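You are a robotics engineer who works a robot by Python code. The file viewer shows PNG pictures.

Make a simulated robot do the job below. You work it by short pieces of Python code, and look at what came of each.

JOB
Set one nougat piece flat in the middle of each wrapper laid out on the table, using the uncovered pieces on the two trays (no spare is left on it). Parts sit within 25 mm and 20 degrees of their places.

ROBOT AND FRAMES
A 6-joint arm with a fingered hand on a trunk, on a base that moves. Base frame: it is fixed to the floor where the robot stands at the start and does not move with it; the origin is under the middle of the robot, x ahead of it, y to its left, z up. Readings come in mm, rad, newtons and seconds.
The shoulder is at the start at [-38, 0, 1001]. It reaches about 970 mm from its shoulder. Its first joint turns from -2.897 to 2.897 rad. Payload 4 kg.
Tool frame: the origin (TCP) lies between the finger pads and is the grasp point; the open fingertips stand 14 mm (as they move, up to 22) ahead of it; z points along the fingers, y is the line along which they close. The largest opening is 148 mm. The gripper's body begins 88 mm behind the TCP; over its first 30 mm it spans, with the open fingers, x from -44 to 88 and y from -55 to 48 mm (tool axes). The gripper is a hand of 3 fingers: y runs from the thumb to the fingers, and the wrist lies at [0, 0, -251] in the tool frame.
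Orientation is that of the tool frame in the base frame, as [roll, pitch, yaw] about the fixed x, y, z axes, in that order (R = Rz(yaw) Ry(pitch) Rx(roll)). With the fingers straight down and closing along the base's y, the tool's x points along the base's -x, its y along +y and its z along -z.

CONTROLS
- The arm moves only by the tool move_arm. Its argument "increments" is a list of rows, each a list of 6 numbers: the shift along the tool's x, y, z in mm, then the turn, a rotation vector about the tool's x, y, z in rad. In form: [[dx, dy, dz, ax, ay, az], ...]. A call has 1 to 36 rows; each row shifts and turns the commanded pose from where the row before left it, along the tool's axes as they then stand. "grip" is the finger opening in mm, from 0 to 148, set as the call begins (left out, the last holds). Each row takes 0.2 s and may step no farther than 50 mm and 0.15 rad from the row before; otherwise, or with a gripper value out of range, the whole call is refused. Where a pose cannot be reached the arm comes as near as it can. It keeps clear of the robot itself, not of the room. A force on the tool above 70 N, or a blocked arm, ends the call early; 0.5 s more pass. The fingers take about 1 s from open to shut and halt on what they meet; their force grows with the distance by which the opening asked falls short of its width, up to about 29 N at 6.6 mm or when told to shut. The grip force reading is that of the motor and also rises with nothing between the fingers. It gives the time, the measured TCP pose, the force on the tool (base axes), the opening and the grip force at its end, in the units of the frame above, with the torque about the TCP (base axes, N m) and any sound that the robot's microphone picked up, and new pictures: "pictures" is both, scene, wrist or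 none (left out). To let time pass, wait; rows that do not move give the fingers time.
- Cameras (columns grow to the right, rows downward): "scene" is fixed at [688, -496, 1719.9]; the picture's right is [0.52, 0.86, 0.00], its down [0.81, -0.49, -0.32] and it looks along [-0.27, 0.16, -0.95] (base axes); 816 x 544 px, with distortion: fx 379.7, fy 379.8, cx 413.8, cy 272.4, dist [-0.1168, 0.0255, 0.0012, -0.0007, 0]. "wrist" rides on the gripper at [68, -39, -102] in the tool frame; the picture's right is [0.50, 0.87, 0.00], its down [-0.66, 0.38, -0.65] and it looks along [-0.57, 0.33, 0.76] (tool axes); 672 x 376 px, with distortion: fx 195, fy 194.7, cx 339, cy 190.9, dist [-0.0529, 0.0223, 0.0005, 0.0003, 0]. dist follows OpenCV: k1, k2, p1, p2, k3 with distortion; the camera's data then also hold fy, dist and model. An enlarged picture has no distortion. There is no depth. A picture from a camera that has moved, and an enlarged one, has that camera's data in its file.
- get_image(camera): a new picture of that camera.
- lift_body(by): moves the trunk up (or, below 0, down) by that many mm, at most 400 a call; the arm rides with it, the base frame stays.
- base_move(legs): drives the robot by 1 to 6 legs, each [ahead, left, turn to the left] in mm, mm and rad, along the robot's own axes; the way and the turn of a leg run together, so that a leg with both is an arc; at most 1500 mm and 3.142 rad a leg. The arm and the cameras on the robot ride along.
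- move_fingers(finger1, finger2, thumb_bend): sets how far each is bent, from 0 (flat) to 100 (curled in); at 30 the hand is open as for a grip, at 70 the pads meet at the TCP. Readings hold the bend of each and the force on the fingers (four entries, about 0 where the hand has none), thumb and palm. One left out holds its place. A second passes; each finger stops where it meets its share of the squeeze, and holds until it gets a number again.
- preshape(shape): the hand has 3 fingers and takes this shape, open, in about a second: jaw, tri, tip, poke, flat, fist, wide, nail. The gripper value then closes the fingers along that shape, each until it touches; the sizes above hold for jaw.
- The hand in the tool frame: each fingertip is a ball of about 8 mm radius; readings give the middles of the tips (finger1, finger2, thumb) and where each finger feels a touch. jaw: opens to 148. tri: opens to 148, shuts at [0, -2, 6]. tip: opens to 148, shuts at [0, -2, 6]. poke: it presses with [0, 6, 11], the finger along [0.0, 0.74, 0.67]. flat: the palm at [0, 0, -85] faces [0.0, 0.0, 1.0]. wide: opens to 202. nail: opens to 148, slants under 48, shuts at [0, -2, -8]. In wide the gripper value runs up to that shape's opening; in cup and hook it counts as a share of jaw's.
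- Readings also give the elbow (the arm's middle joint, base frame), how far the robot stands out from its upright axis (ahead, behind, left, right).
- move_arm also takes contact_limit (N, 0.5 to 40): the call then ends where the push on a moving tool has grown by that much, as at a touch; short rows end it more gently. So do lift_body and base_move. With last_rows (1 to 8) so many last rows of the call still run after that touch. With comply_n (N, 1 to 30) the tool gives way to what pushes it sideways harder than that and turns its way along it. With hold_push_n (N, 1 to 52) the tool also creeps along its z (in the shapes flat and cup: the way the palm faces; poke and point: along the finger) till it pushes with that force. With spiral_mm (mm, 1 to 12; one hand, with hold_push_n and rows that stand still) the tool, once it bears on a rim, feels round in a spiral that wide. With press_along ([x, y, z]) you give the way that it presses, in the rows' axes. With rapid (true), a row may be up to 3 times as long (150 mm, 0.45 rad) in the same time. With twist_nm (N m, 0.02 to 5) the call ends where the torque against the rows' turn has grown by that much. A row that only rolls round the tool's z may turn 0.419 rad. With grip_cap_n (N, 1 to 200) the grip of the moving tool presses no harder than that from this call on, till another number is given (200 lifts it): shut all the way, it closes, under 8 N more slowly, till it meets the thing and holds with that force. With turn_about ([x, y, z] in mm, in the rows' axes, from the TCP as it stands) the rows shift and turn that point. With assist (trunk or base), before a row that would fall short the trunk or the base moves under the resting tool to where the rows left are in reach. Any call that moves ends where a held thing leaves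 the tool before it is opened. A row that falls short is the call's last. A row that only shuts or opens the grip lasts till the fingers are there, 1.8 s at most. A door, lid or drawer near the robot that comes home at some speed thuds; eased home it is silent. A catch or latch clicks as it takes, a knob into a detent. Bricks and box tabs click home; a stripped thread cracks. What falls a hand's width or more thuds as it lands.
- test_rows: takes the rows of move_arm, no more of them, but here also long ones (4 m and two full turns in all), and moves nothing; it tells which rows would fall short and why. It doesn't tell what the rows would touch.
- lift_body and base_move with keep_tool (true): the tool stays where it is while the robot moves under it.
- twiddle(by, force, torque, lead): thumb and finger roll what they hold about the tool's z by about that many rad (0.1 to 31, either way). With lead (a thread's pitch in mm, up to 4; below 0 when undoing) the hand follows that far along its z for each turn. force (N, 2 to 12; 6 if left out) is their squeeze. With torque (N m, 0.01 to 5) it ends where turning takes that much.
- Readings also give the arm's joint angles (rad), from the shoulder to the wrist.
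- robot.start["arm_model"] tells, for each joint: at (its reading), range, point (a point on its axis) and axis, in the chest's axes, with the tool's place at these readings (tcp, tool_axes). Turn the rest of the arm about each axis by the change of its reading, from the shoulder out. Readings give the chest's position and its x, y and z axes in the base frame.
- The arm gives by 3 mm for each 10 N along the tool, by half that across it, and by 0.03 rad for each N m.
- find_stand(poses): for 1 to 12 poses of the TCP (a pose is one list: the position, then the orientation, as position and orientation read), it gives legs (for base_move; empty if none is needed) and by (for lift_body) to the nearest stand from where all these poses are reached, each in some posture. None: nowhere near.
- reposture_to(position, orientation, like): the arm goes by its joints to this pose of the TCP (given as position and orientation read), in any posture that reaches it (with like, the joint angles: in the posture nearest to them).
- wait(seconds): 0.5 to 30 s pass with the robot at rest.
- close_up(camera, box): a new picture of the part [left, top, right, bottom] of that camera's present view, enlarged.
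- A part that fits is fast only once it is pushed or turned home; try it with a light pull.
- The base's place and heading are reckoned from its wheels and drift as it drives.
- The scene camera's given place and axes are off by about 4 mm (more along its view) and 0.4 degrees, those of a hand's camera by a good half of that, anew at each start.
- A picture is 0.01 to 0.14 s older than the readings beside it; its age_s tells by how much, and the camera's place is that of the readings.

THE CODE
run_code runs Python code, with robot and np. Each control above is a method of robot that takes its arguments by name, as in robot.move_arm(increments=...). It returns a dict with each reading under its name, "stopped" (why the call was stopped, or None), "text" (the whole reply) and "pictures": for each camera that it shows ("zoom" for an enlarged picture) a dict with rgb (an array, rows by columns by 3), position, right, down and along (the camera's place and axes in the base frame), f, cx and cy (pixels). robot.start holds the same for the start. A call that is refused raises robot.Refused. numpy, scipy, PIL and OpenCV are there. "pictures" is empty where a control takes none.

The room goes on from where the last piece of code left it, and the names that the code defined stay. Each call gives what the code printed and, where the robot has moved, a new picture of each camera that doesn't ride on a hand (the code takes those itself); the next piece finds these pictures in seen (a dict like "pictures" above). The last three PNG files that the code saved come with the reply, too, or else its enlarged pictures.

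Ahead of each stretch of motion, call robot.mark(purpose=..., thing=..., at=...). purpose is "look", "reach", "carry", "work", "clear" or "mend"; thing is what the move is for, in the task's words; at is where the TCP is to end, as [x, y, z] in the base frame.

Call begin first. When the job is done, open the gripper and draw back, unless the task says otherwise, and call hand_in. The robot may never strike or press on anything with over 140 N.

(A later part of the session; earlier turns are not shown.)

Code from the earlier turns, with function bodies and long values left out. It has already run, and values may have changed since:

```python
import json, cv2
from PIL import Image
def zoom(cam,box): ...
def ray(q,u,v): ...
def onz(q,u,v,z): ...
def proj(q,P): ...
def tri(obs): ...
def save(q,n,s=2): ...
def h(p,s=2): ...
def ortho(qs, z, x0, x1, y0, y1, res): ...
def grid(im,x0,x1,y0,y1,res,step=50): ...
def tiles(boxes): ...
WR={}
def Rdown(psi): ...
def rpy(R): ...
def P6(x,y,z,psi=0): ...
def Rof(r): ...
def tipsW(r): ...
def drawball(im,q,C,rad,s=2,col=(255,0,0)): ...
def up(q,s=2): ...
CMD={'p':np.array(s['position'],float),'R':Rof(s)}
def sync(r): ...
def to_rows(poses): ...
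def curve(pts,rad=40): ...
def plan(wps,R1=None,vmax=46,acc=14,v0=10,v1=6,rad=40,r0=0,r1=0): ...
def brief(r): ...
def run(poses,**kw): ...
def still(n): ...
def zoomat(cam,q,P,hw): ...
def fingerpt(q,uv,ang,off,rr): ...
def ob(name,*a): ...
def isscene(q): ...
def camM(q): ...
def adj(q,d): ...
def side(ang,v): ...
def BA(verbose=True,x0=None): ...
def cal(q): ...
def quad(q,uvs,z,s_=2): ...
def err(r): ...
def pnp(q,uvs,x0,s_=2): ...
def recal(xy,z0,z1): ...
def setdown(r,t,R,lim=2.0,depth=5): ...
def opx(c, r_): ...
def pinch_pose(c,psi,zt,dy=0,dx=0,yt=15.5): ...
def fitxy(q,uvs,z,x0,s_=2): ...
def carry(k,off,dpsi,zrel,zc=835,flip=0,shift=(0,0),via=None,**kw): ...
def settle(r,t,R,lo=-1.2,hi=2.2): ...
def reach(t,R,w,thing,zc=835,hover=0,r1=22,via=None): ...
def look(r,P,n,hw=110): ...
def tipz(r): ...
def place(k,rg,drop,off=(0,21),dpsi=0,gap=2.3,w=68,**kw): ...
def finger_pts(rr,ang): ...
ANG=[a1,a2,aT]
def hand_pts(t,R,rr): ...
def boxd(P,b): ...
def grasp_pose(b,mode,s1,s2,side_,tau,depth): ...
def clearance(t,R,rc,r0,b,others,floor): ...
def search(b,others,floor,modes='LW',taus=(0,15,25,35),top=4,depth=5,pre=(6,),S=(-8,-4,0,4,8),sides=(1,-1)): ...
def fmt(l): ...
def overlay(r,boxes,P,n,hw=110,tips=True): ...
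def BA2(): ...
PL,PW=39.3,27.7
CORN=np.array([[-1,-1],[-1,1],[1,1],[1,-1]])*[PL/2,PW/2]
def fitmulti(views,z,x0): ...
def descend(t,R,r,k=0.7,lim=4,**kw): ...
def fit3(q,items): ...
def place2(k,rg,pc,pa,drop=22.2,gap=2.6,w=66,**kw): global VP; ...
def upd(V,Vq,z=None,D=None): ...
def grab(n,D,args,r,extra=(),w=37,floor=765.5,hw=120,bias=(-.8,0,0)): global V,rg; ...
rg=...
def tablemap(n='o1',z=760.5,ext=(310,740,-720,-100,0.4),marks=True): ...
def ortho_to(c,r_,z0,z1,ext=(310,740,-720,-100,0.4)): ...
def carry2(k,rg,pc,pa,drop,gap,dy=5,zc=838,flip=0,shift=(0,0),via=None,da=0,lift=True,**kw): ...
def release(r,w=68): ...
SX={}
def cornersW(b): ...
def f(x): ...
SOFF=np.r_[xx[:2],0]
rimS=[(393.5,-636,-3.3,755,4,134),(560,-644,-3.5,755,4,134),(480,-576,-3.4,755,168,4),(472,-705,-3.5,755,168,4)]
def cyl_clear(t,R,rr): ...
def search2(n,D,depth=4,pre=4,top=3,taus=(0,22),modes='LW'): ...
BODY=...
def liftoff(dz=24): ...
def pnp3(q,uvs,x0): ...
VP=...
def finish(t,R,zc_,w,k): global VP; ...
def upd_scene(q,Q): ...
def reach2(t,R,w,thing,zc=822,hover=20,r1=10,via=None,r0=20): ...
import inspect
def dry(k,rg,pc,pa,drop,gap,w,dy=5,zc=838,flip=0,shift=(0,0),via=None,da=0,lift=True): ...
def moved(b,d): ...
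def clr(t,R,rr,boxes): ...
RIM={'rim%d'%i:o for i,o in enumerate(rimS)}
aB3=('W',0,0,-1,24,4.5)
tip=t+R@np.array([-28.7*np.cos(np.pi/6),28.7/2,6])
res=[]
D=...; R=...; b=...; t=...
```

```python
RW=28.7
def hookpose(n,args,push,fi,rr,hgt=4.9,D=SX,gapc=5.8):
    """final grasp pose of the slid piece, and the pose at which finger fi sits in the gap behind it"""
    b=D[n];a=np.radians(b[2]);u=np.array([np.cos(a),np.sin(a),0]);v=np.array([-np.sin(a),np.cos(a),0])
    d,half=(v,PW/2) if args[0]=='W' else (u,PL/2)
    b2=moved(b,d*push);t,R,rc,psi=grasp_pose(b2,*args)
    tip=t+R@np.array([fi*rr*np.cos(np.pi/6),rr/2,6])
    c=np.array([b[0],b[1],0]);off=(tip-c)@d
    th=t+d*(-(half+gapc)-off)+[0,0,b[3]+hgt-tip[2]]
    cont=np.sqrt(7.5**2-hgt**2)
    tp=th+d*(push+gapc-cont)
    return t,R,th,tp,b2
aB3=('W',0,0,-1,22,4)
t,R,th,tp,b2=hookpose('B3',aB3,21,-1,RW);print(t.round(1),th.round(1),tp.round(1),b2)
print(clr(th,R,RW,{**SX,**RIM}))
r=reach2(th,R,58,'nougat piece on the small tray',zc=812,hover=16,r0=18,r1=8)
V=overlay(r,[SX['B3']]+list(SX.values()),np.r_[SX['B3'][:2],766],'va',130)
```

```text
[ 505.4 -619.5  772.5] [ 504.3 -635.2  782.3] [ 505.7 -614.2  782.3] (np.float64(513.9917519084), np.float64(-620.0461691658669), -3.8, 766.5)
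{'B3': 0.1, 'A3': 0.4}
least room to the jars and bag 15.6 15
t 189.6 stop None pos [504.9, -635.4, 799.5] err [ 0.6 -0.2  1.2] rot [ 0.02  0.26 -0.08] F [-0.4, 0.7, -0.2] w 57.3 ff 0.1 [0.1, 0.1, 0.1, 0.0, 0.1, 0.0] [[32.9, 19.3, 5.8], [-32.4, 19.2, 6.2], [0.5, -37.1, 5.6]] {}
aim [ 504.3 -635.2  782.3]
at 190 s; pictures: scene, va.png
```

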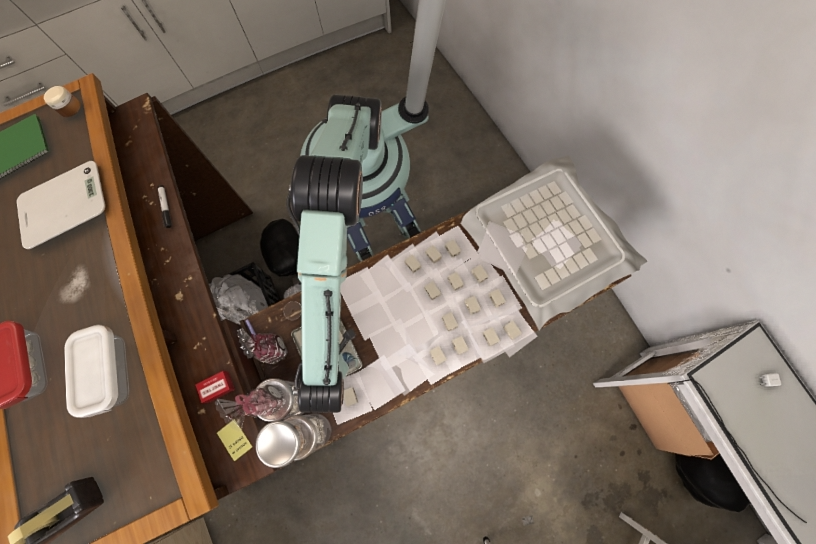

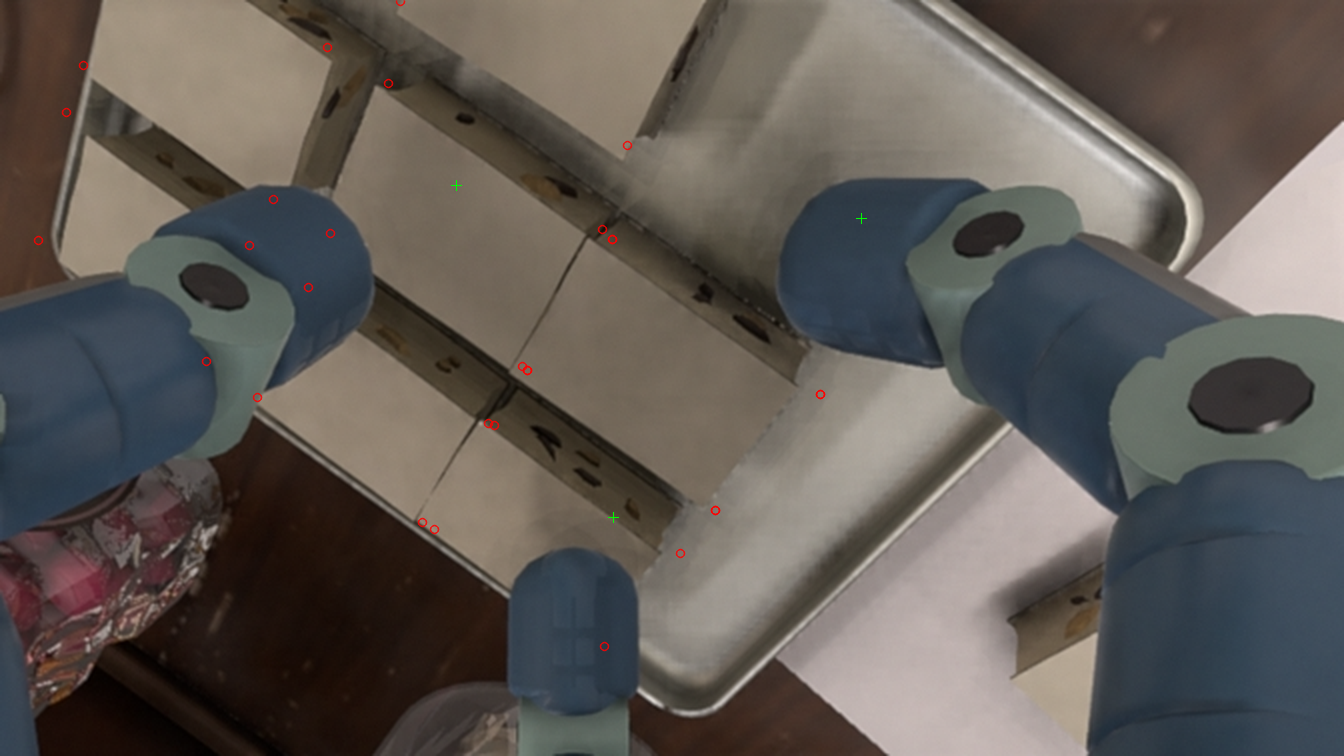

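```python
old=dict(SX)
upd(V,{'B3':[(510,374),(591,234),(798,387),(703,506)],'A3':[(415,521),(480,418),(661,553),None],'B2':[None,(371,88),(589,233),(508,373)]},D=SX)
c=cal(V)
for nm,uv in {'B3nl':(510,374),'B3fl':(703,506),'A3nr':(480,418),'A3fr':(661,553),'B3nr':(591,234),'B3fr':(798,387),'C2fl':(621,157),'B1fr':(331,58)}.items(): print(nm,onz(c,*h(uv,2),766.5).round(1))
print(old['B3'],old['A3'],old['B2'])
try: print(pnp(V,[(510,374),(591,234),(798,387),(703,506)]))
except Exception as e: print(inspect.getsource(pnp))
```

```text
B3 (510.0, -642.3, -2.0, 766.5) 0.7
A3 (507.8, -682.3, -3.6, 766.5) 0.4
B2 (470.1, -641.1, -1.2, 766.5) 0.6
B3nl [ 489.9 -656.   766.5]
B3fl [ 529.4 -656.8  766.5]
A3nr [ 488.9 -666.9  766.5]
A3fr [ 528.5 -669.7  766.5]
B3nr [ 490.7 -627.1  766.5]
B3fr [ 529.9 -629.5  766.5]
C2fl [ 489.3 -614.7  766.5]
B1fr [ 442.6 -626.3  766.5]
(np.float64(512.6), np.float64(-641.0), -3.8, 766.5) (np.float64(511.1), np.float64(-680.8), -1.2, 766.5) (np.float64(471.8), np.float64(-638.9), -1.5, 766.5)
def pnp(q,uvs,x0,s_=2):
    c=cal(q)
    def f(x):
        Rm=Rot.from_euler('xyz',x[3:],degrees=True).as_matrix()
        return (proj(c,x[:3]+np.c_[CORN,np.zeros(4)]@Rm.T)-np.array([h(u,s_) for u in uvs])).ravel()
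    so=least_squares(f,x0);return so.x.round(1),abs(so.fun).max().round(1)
at 190 s; pictures: none, as the robot has not moved
```

```python
dd=np.array([-2.0,-1.7])
for n in ['A2','C2','B1','C1','A1']: SX[n]=moved(old[n],dd*(1 if n in('A2','C2') else .3))
t,R,th,tp,b2=hookpose('B3',aB3,21,-1,RW,gapc=5.9)
ux=np.array([1,0,0.])
tipx=(th+R@np.array([-RW*np.cos(np.pi/6),RW/2,6]))[0];sx=(SX['B3'][0]-.6-3.2)-tipx
th=th+ux*sx;tp=tp+ux*(sx+4.5);t=t+ux*4.5;b2=moved(b2,(4.5,0))
print(th.round(1),tp.round(1),t.round(1),clr(th,R,RW,SX))
robot.mark(purpose='reach',thing='nougat piece on the small tray',at=[float(v) for v in t])
r=descend(th,R,r,lim=2.5,grip=41)
print(tipsW(r).round(1))
V=overlay(r,[SX['B3']]+list(SX.values()),np.r_[SX['B3'][:2],766],'va',130)
```

```text
[ 496.  -636.9  782.3] [ 501.3 -615.7  782.3] [ 506.6 -621.   772.5] {'B3': 0.3, 'A3': 0.4}
t 190.9 stop None pos [495.7, -636.2, 782.8] err [0.1 0.6 1.3] rot [0.01 0.21 0.06] F [0.7, 0.5, 0.2] w 39.6 ff 0.1 [0.1, 0.1, 0.0, 0.0, 0.1, 0.0] [[26.1, 13.9, 6.5], [-24.7, 14.3, 5.7], [0.8, -29.6, 6.6]] {}
off aim [-0.3  0.7  0.5]
[[ 507.  -610.5  771.5]
 [ 505.9 -661.3  772.1]
 [ 465.8 -634.4  787.9]]
at 191 s; pictures: scene, va.png
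```

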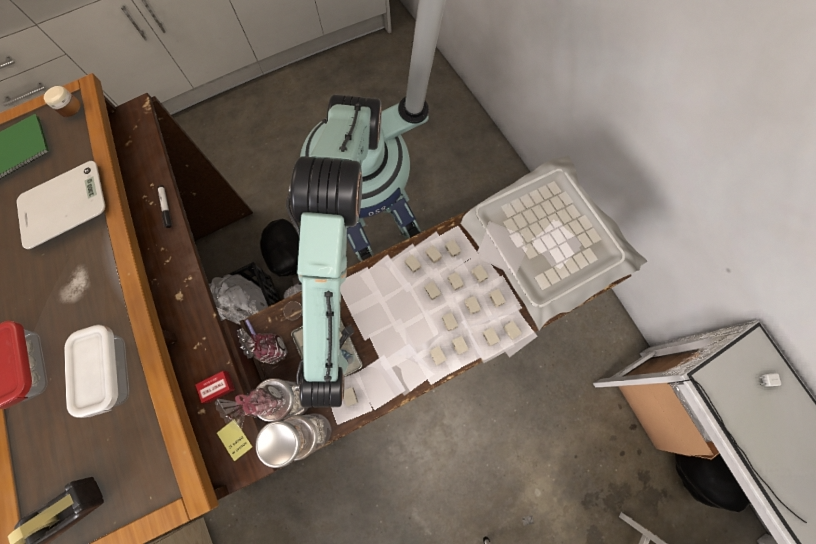

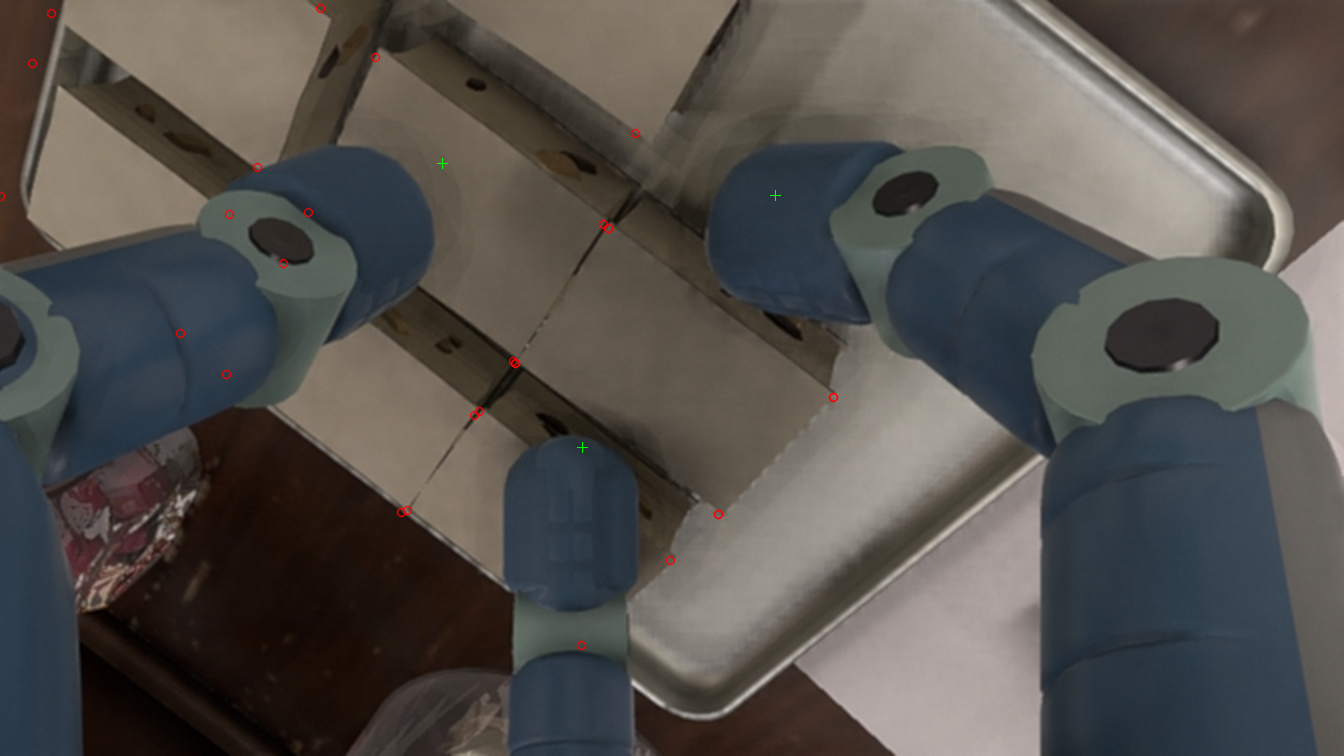

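```python
robot.mark(purpose='work',thing='nougat piece: slide it clear of its neighbours',at=[float(v) for v in tp])
p0=CMD['p'].copy();dv=tp-th+[0,-.7,0]
ps=[(p0+dv*f+[0,0,-1.2],R) for f in (.02,.2,.42,.64,.86,1)]
r=run(ps,contact_limit=6,pictures='wrist')
print(tipsW(r).round(1))
V=overlay(r,[b2]+[v for k,v in SX.items() if k!='B3'],np.r_[b2[:2],766],'va',130)
```

```text
t 192.5 stop None pos [501.0, -615.8, 781.0] err [0.2 0.5 0.7] rot [0.01 0.21 0.18] F [0.2, 0.1, -0.5] w 39.4 ff 0.1 [0.0, 0.2, 0.0, 0.1, 0.1, 0.0] [[26.1, 13.9, 6.5], [-24.7, 14.3, 5.7], [0.8, -29.6, 6.6]] {}
[[ 512.2 -590.   769.7]
 [ 511.3 -640.8  770.3]
 [ 471.1 -614.   786.1]]
at 192 s; pictures: scene, va.png
```

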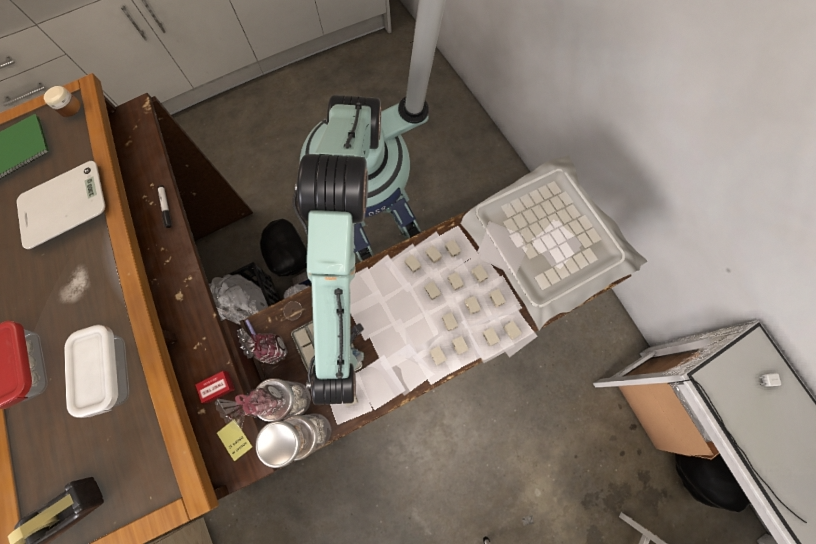

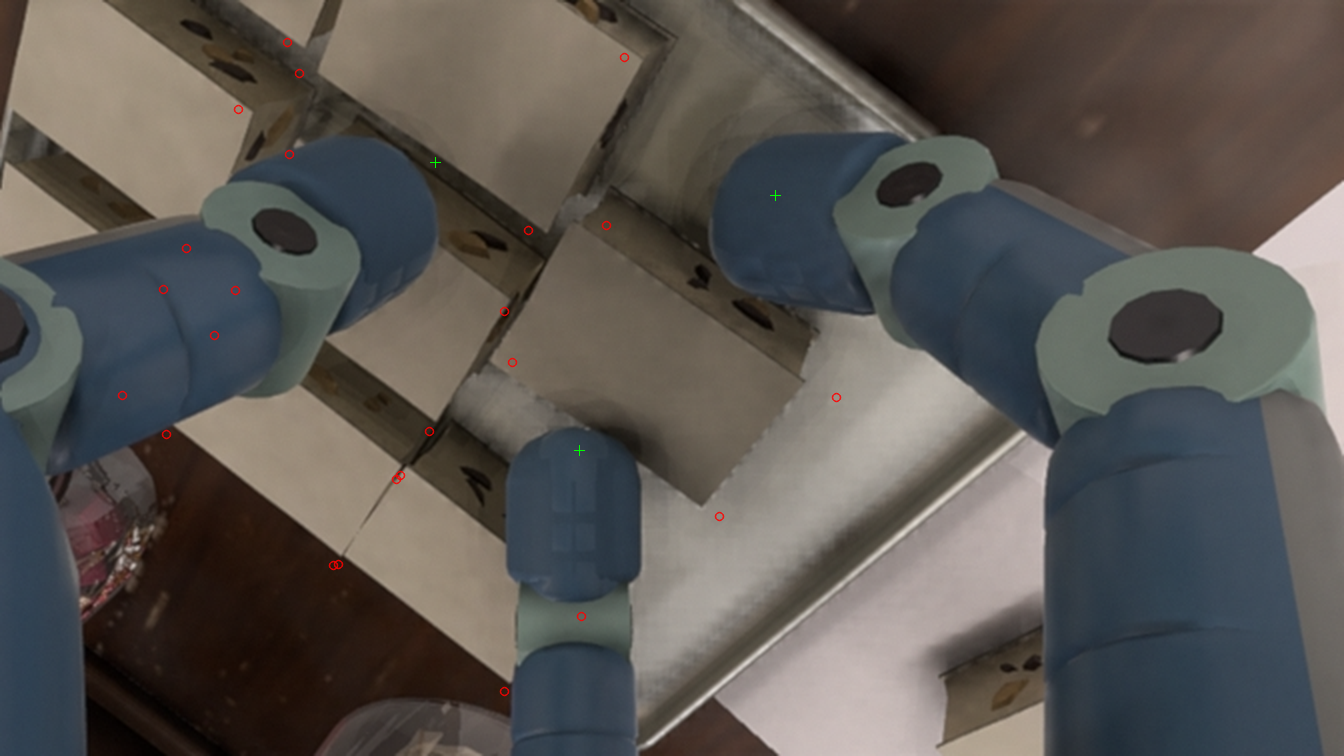

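```python
SX['B3']=b2
upd(V,{'B3':[(489,361),(580,222),(804,379),(701,505)],'C2':[(318,73),None,(640,60),(548,228)]},D=SX)
t,R2,rc,psi=grasp_pose(SX['B3'],*aB3);print(t.round(1),psi,clr(t,R2,RW,{**SX,**RIM}),clr(t,R2,rc,{**SX,**RIM}))
robot.mark(purpose='reach',thing='nougat piece on the small tray',at=[float(v) for v in t])
r=grab('B3',SX,aB3,r,rimS,w=22,floor=749,bias=(0,-.3,0),hw=130)
```

```text
B3 (511.6, -622.6, 0.4, 766.5) 1.0
C2 (469.6, -599.2, 0.8, 766.5) 0.7
[ 503.  -622.7  772.5] -89.59999999999998 {'B2': 4.5, 'B3': 3.5, 'A3': 2.7} {'B2': 2.8, 'B3': -1.0, 'A3': 4.9}
[ 503.  -622.7  772.5] 23.5 -89.6 clear 2.7
t 193.5 stop None pos [504.7, -624.0, 773.5] err [ 1.9 -0.7  1.5] rot [-0.06  0.21  0.01] F [-0.1, 0.6, 0.4] w 39.4 ff 0.0 [0.1, 0.0, 0.1, 0.1, 0.0, 0.1] [[26.1, 13.9, 6.5], [-24.7, 14.3, 5.7], [0.8, -29.6, 6.6]] {}
off aim [ 1.7 -1.   1. ]
t 194.6 stop None pos [504.7, -623.9, 773.6] err [ 1.9 -0.6  1.6] rot [ 0.06  0.15 -0.1 ] F [0.7, 0.0, 0.0] w 27.0 ff 10.3 [7.7, 7.9, 0.0, 0.1, 0.0, 0.0] [[18.9, 6.1, 5.0], [-20.7, 5.5, 4.4], [0.5, -12.4, 1.6]] {'touch': [[13.5, 5.2, 6.0], [-13.7, 6.1, 5.0], None]}
at 195 s; pictures: scene, va.png, vb.png
```

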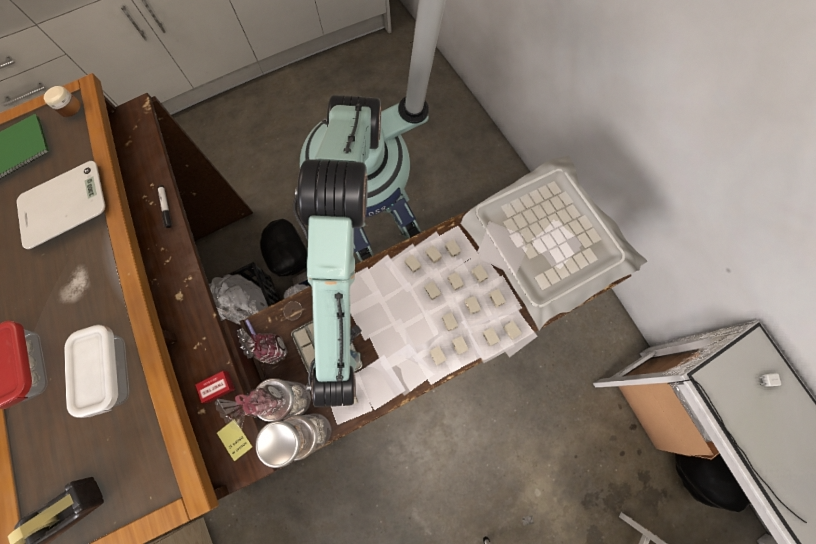

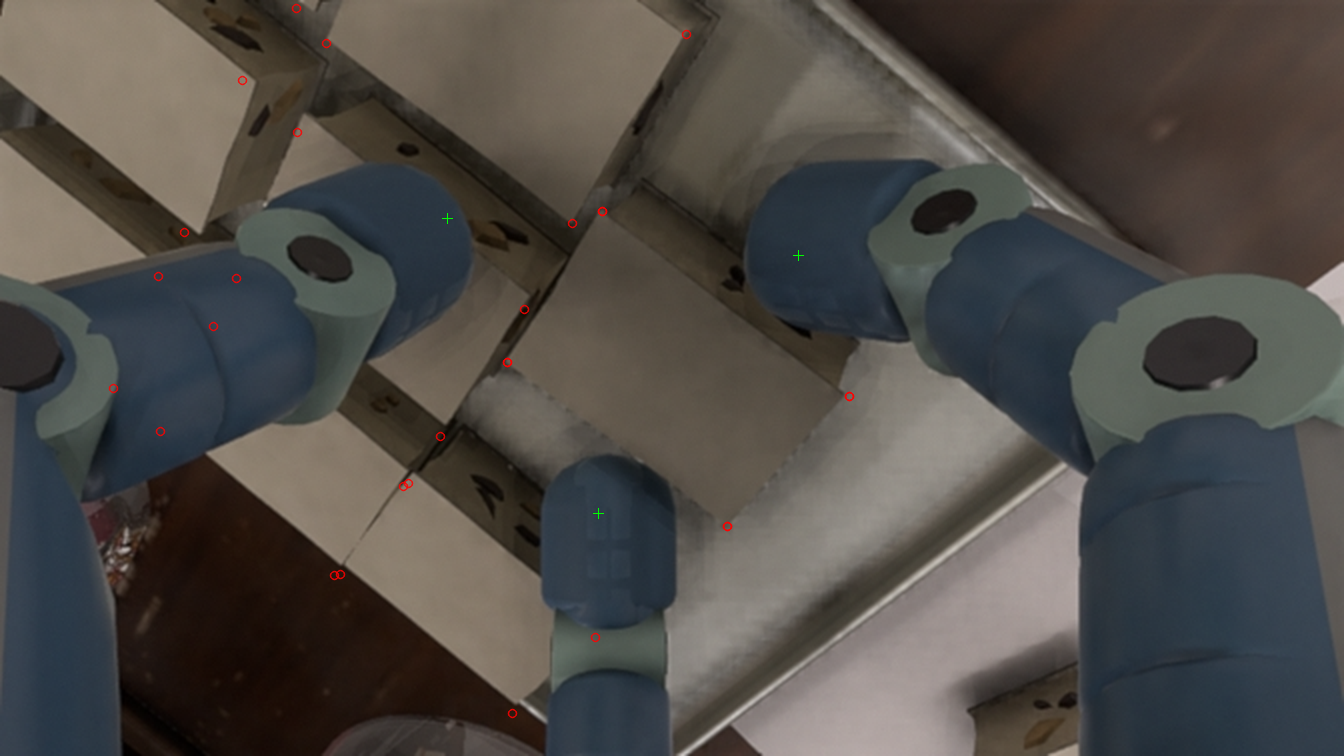

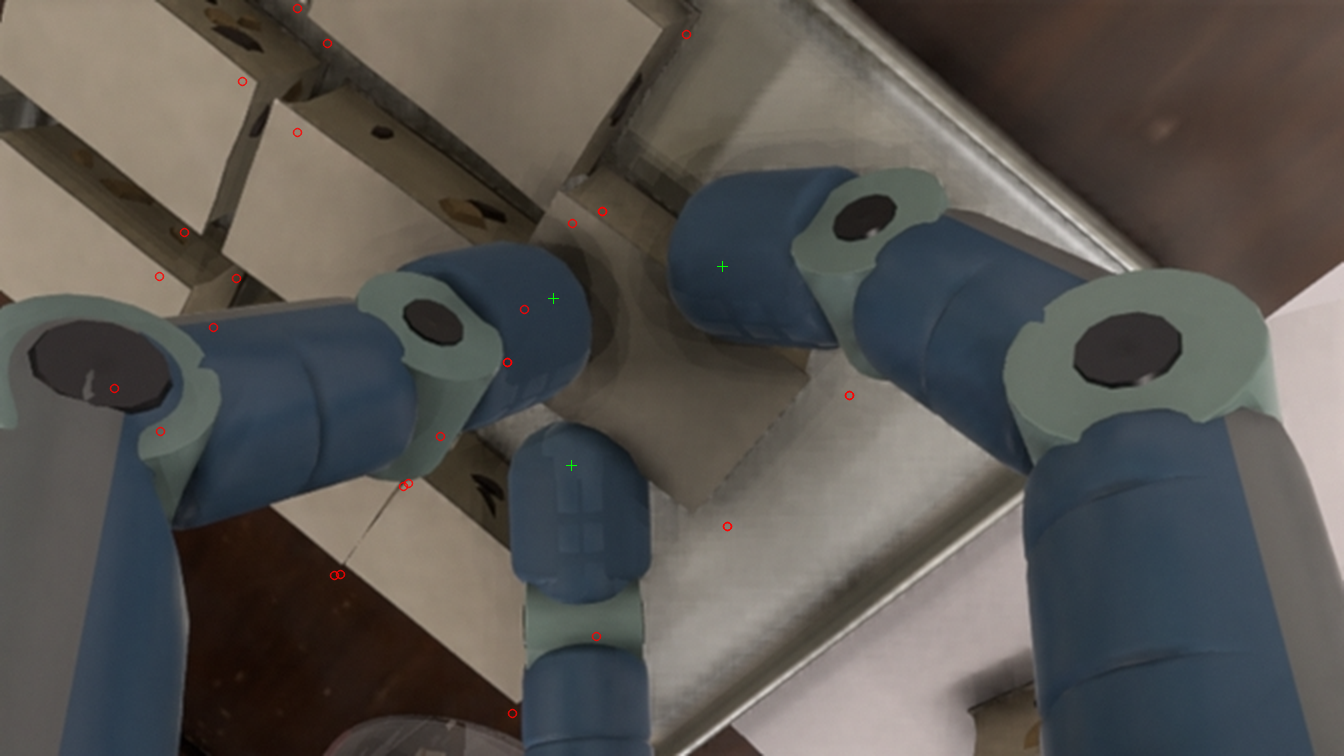

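```python
uv=[None,(560,192),(809,378),(693,511)]
for z in (766.5,768,769.5): print(z,fitxy(V,uv,z,SX['B3'][:3]))
x,e=fitxy(V,uv,768,SX['B3'][:3])
upd(V,{'B2':[(221,257),(277,99),None,None],'C2':[(305,23),None,(664,27),None],'B1':[None,None,(257,81),(204,234)]},D=SX)
PL_={'p44':(633.5,-402.5,0,760),'p33':(576,-331,-5,760),'p45':(641,-341,-5,760),'p23':(483,-325,0,760),'p13':(392,-331,5,760),'p41':(609,-644.4,-10,760)}
t,R=dry('32',rg,x[:2],x[2],5.4,3.2,52,zc=812)
print(clr(t,R,35,PL_),tipsW(rg).round(1))
```

```text
766.5 (array([ 5.062e+02, -6.241e+02,  6.000e-01]), np.float64(0.4))
768 (array([ 5.061e+02, -6.232e+02,  6.000e-01]), np.float64(0.1))
769.5 (array([ 5.061e+02, -6.224e+02,  6.000e-01]), np.float64(0.3))
B2 (466.3, -638.5, 0.6, 766.5) 0.3
C2 (466.5, -599.4, -1.2, 766.5) 0.1
B1 (423.3, -637.8, 0.1, 766.5) 0.3
[ 563.2 -407.8  771.4] 10 room [36, 45, 71, 104, 144, 184, 217, 239, 242, 242] open 242 every row is in reach
fingertips at the last pose, as now be
{} [[ 508.4 -605.   766.7]
 [ 508.2 -644.6  767.4]
 [ 492.6 -623.5  776.8]]
at 195 s; pictures: scene
```

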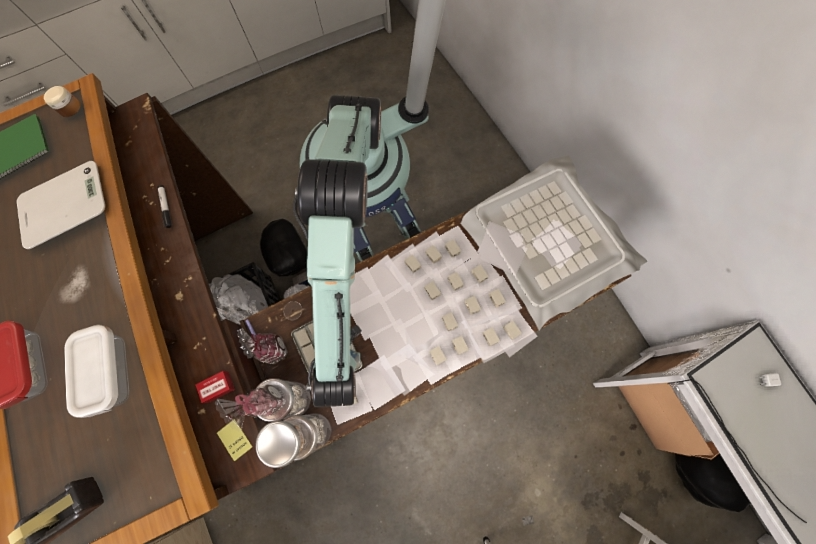

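```python
SX.pop('B3')
p0=CMD['p'].copy()
r=place2('32',rg,x[:2],x[2],drop=5.4,gap=2.6,w=52,zc=812,lift=False,via=[p0+[2.5,0,40]])
```

```text
t 197.6 stop None pos [566.2, -405.7, 773.7] err [3.  2.1 1.4] rot [-0.34  0.22 -0.03] F [-0.4, 0.1, -0.2] w 27.0 ff 9.6 [7.7, 8.0, 0.0, 0.0, 0.0, 0.0] [[19.5, 5.9, 4.0], [-20.3, 6.2, 4.1], [0.5, -12.4, 1.6]] {'touch': [[14.5, 6.7, 5.7], [-15.3, 6.0, 5.4], None]}
aim [ 563.2 -407.8  770.8]
over 3.4
t 198.3 stop None pos [564.0, -406.4, 772.4] err [0.8 1.4 2.7] rot [-0.34  0.22 -0.03] F [0.6, 0.1, 0.4] w 24.8 ff 9.4 [8.3, 8.5, 0.0, 0.1, 0.0, 0.0] [[18.6, 6.8, 4.3], [-19.6, 5.4, 5.1], [-0.5, -10.7, 1.7]] {'touch': [[14.2, 6.2, 6.7], [-13.8, 5.6, 5.1], None]}
over 1.5
t 199.3 stop None pos [564.4, -406.6, 772.7] err [1.2 1.2 3. ] rot [-0.34  0.22 -0.03] F [-0.5, 0.8, 0.4] w 53.0 ff 0.0 [0.0, 0.1, 0.0, 0.1, 0.0, 0.1] [[30.0, 18.3, 5.9], [-29.7, 17.4, 5.5], [0.2, -34.4, 5.9]] {}
at 199 s; pictures: scene, va.png, vb.png
```

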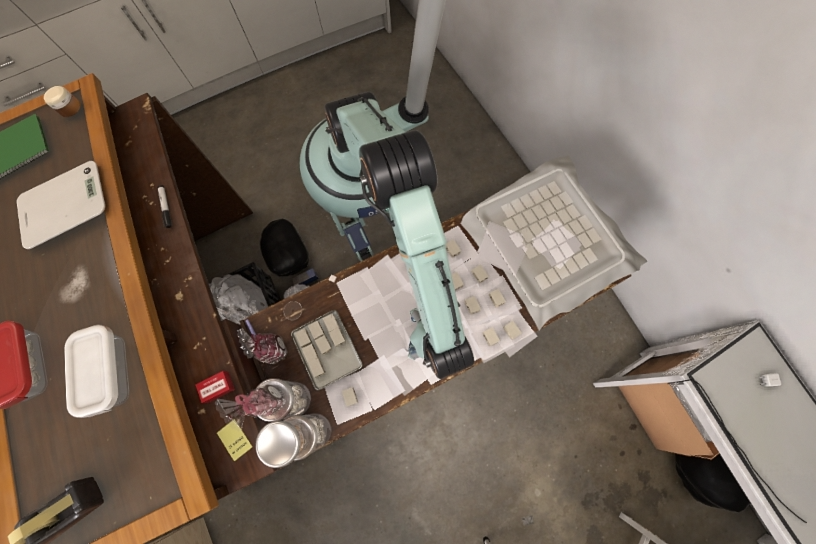

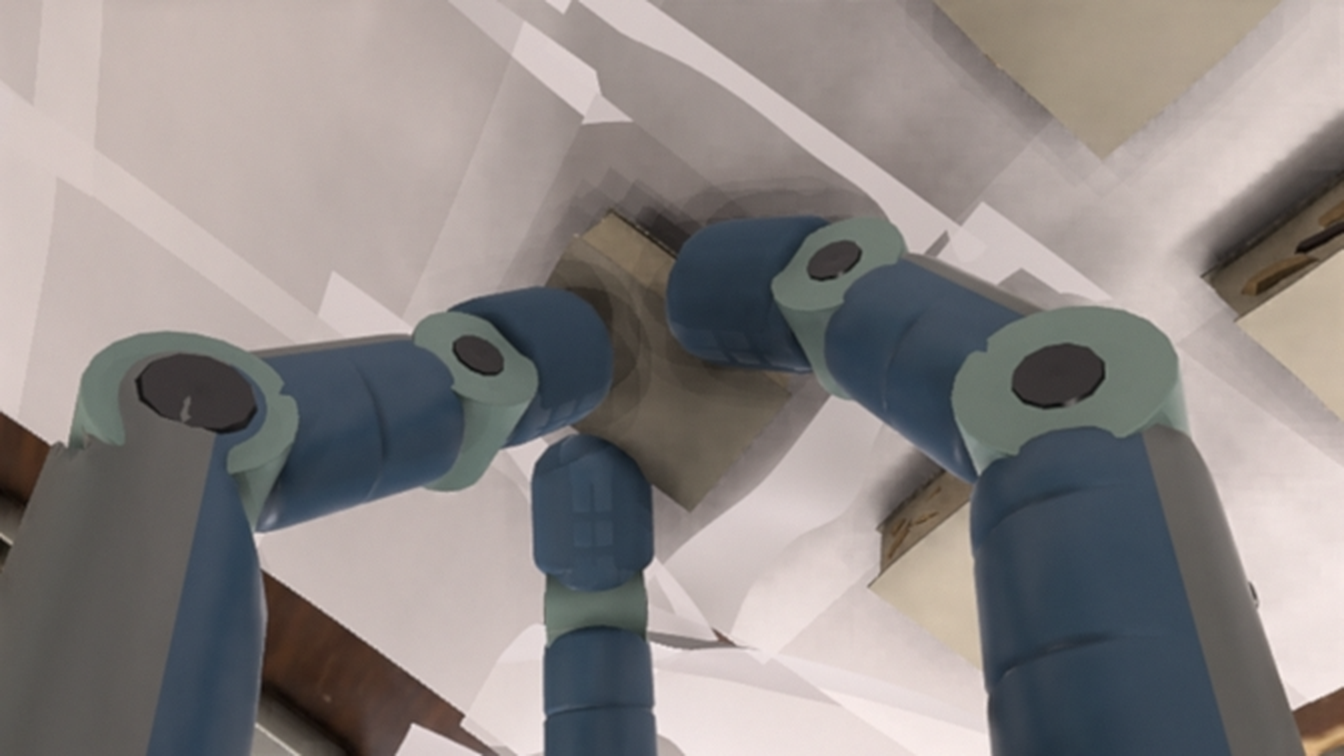

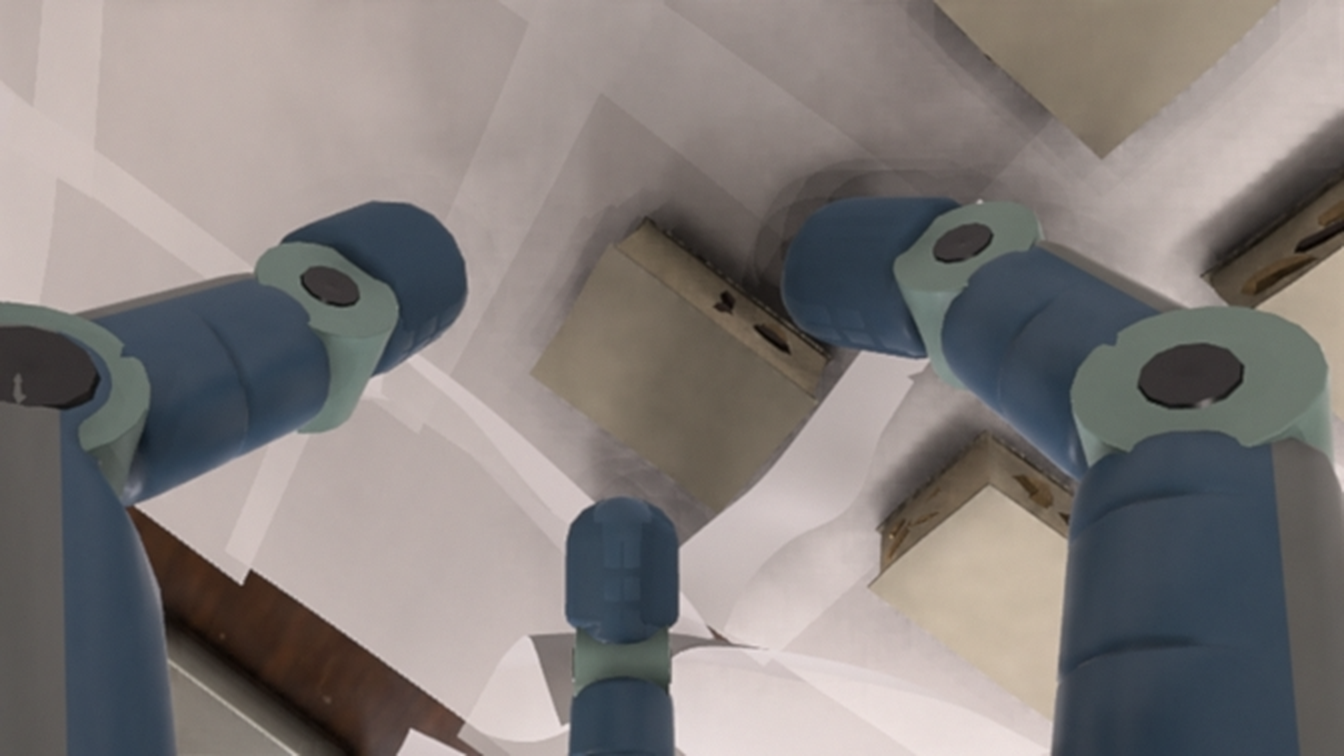

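```python
print(fitxy(VP,[(531,371),(614,245),(817,397),(721,513)],760,(569,-407,0)),WR['32'][:2])
print(pnp(VP,[(531,371),(614,245),(817,397),(721,513)],[569,-407,760,0,0,0]))
q=zoom('scene',[285,305,375,395]);im=up(q);c=cal(q)
for n,b in SX.items():
    a=np.radians(b[2]);M=np.array([[np.cos(a),-np.sin(a)],[np.sin(a),np.cos(a)]])
    uv=(proj(c,np.c_[np.array(b[:2])-np.array(SOFF[:2])+CORN@M.T,np.full(4,b[3])])+.5)*2-.5
    for u in uv: cv2.circle(im,(int(round(u[0])),int(round(u[1]))),4,(255,0,0),1,cv2.LINE_AA)
Image.fromarray(im).save('va.png');print(SOFF,im.shape)
```

```text
(array([ 569.7, -408.3,   -1.7]), np.float64(0.8)) (array([ 569.28669974, -407.27397017]), np.float64(-1.5936171857329384))
(array([ 569.6, -408.2,  760.2,   -1.5,   -1.2,   -1.2]), np.float64(1.6))
[ 1.17550533 -1.25289808  0.        ] (1084, 1632, 3)
at 199 s; pictures: va.png
```

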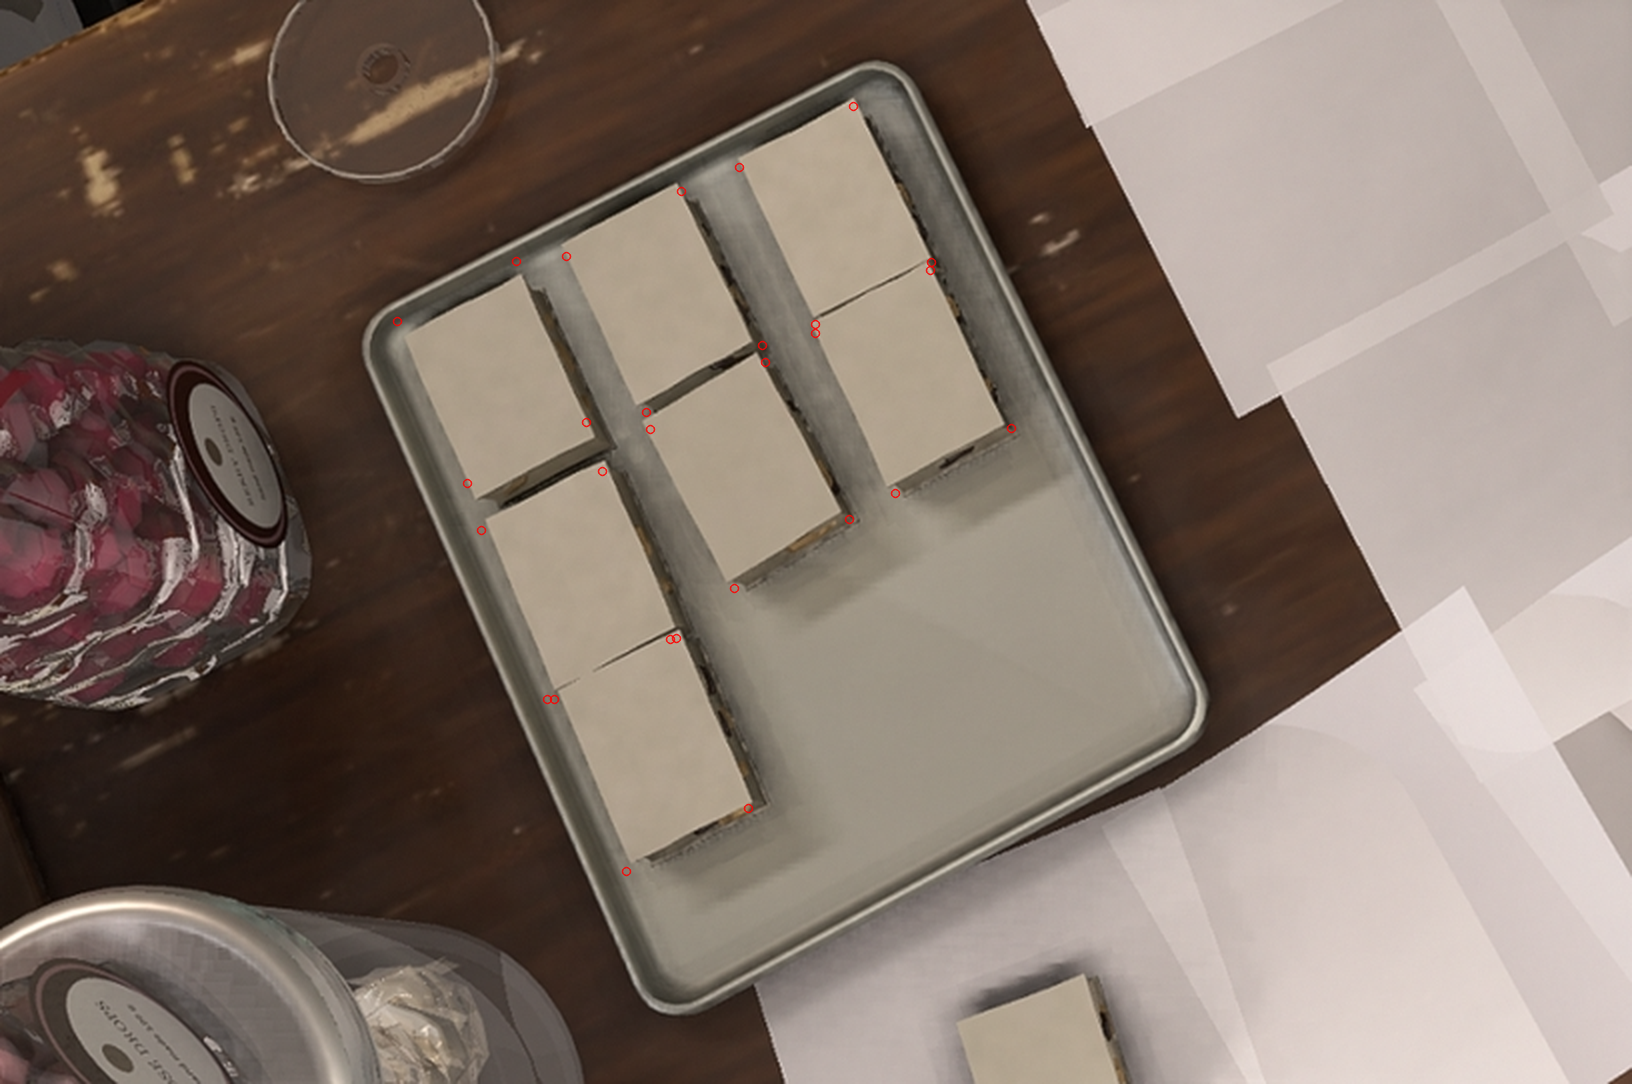

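```python
SOFF=np.array([2.0,-1.7,0])
upd_scene(q,{'A1':[(404,335),(521,277),(592,436),(473,500)],'A2':[(484,521),(603,462),(677,629),(557,691)],'A3':[(557,693),(679,632),(752,803),(632,864)],
'B1':[(561,247),(676,185),(755,341),(637,406)],'B2':[(645,423),(762,357),(843,512),(727,581)],'C1':[(736,161),(852,99),(930,257),(813,318)],'C2':[(814,322),(929,264),(1007,422),(888,485)]})
PL_['p32']=(569.6,-408.2,-1.5,760)
RL=37.4
for sd,tau,s in ((1,18,-3),(1,16,-3),(1,18,0),(-1,6,3),(-1,18,3)):
  for push in (18,22,26,36):
    b=moved(SX['B2'],(push,0));t,R,rc,psi=grasp_pose(b,'L',s,s,sd,tau,5)
    D={**SX,**RIM};D.pop('B2')
    print(sd,tau,s,push,t.round(1),round(psi),clr(t,R,RL,D),clr(t,R,rc,D),round(cyl_clear(t,R,RL)))
```

```text
A1 [ 422.3 -677.2   -2.9  766.5] 0.3
A2 [ 467.6 -679.4   -3.   766.5] 0.5
A3 [ 507.8 -681.4   -3.3  766.5] 0.4
B1 [ 422.1 -638.8   -1.1  766.5] 0.2
B2 [ 4.653e+02 -6.393e+02  1.000e-01  7.665e+02] 0.4
C1 [ 424.9 -597.6   -1.8  766.5] 0.4
C2 [ 465.4 -599.6   -2.6  766.5] 0.3
1 18 -3 18 [ 483.3 -654.8  771.9] 0 {'A2': 3.7, 'A3': 4.4, 'B1': -4.5} {'A2': 1.5, 'A3': 2.4, 'B1': -1.1} 38
1 18 -3 22 [ 487.3 -654.8  771.9] 0 {'A2': 3.7, 'A3': 3.7, 'B1': -1.6} {'A2': 1.5, 'A3': 1.5, 'B1': 1.7} 36
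1 18 -3 26 [ 491.3 -654.8  771.9] 0 {'A2': 4.6, 'A3': 3.7, 'B1': 1.3} {'A2': 2.4, 'A3': 1.5, 'B1': 4.3} 33
1 18 -3 36 [ 501.3 -654.8  771.9] 0 {'A3': 3.7} {'A3': 1.5} 28
1 16 -3 18 [ 483.3 -655.2  771.4] 0 {'A2': 2.0, 'A3': 2.7, 'B1': -4.2} {'A2': -0.0, 'A3': 1.1, 'B1': -0.8} 37
1 16 -3 22 [ 487.3 -655.2  771.4] 0 {'A2': 2.0, 'A3': 2.0, 'B1': -1.4} {'A2': -0.0, 'A3': -0.0, 'B1': 2.0} 34
1 16 -3 26 [ 491.3 -655.2  771.4] 0 {'A2': 3.0, 'A3': 2.0, 'B1': 1.6} {'A2': 1.1, 'A3': -0.0, 'B1': 4.6} 32
1 16 -3 36 [ 501.3 -655.2  771.4] 0 {'A3': 2.0} {'A3': -0.0} 27
1 18 0 18 [ 483.3 -651.8  771.9] 0 {'A2': 3.7, 'A3': 4.4, 'C1': 6.0, 'B1': -4.6} {'A2': 1.5, 'A3': 2.5, 'B1': -1.1} 40
1 18 0 22 [ 487.3 -651.8  771.9] 0 {'C2': 5.6, 'A2': 3.7, 'A3': 3.7, 'C1': 5.9, 'B1': -1.7} {'A2': 1.5, 'A3': 1.5, 'B1': 1.6} 38
1 18 0 26 [ 491.3 -651.8  771.9] 0 {'C2': 5.4, 'A2': 4.5, 'A3': 3.7, 'B1': 1.3} {'A2': 2.3, 'A3': 1.5, 'B1': 4.2} 36
1 18 0 36 [ 501.3 -651.8  771.9] 0 {'C2': 5.1, 'A3': 3.7} {'A3': 1.5} 31
-1 6 3 18 [ 483.3 -621.9  769. ] -180 {'C2': -5.0, 'B1': -3.3, 'rim2': 5.9} {'C2': -7.8, 'B1': 0.3} 40
-1 6 3 22 [ 487.3 -621.9  769. ] -180 {'C2': -4.6, 'B1': -0.2, 'rim2': 5.8} {'C2': -6.0, 'B1': 3.1} 38
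-1 6 3 26 [ 491.3 -621.9  769. ] -180 {'C2': -1.6, 'B1': 3.1, 'rim2': 5.7} {'C2': -2.0} 37
-1 6 3 36 [ 501.3 -621.9  769. ] -180 {'rim2': 5.4} {} 33
-1 18 3 18 [ 483.3 -623.8  771.9] -180 {'C2': 3.7, 'B1': -4.4} {'C2': 1.5, 'B1': -0.9} -6
-1 18 3 22 [ 487.3 -623.8  771.9] -180 {'C2': 3.8, 'B1': -1.3} {'C2': 1.6, 'B1': 1.9} -9
-1 18 3 26 [ 491.3 -623.8  771.9] -180 {'C2': 4.9, 'B1': 1.6} {'C2': 3.1, 'B1': 4.5} -11
-1 18 3 36 [ 501.3 -623.8  771.9] -180 {} {} -17
at 199 s; pictures: none, as the robot has not moved
```

```python
aB2=('L',-3,-3,1,18,5)
def dragpose(push):
    b=SX['B2'];b2=moved(b,(push,0));t,R,rc,psi=grasp_pose(b2,*aB2)
    tip=t+R@np.array([RL*np.cos(np.pi/6),RL/2,6])
    th=t+np.array([b[0]-PL/2+1.5,b[1],b[3]+7.5])-tip
    return t,R,th,b2
t,R,th,b2=dragpose(28);print(t.round(1),th.round(1),clr(th,R,RL,SX))
r=reach2(th,R,58,'nougat piece on the small tray',zc=818,hover=10,r0=16,r1=8)
print(tipsW(r).round(1))
V=overlay(r,[SX['B2']]+list(SX.values()),np.r_[SX['B2'][:2],766]+[8,0,0],'va',130)
```

```text
[ 493.3 -654.8  771.9] [ 479.6 -655.2  785.5] {'B2': 0.0, 'B1': 1.6}
least room to the jars and bag 40.2 15
t 202.6 stop None pos [481.1, -653.8, 796.9] err [1.5 1.4 1.4] rot [-0.31  0.11 -0.08] F [0.0, -0.3, -0.5] w 57.6 ff 0.0 [0.0, 0.0, 0.0, 0.1, 0.0, 0.0] [[32.5, 19.3, 5.7], [-32.0, 18.5, 6.2], [0.4, -37.0, 6.3]] {}
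aim [ 479.6 -655.2  785.5]
[[ 448.6 -637.3  785.5]
 [ 513.1 -638.2  785.1]
 [ 480.7 -690.9  802.5]]
at 203 s; pictures: scene, va.png
```

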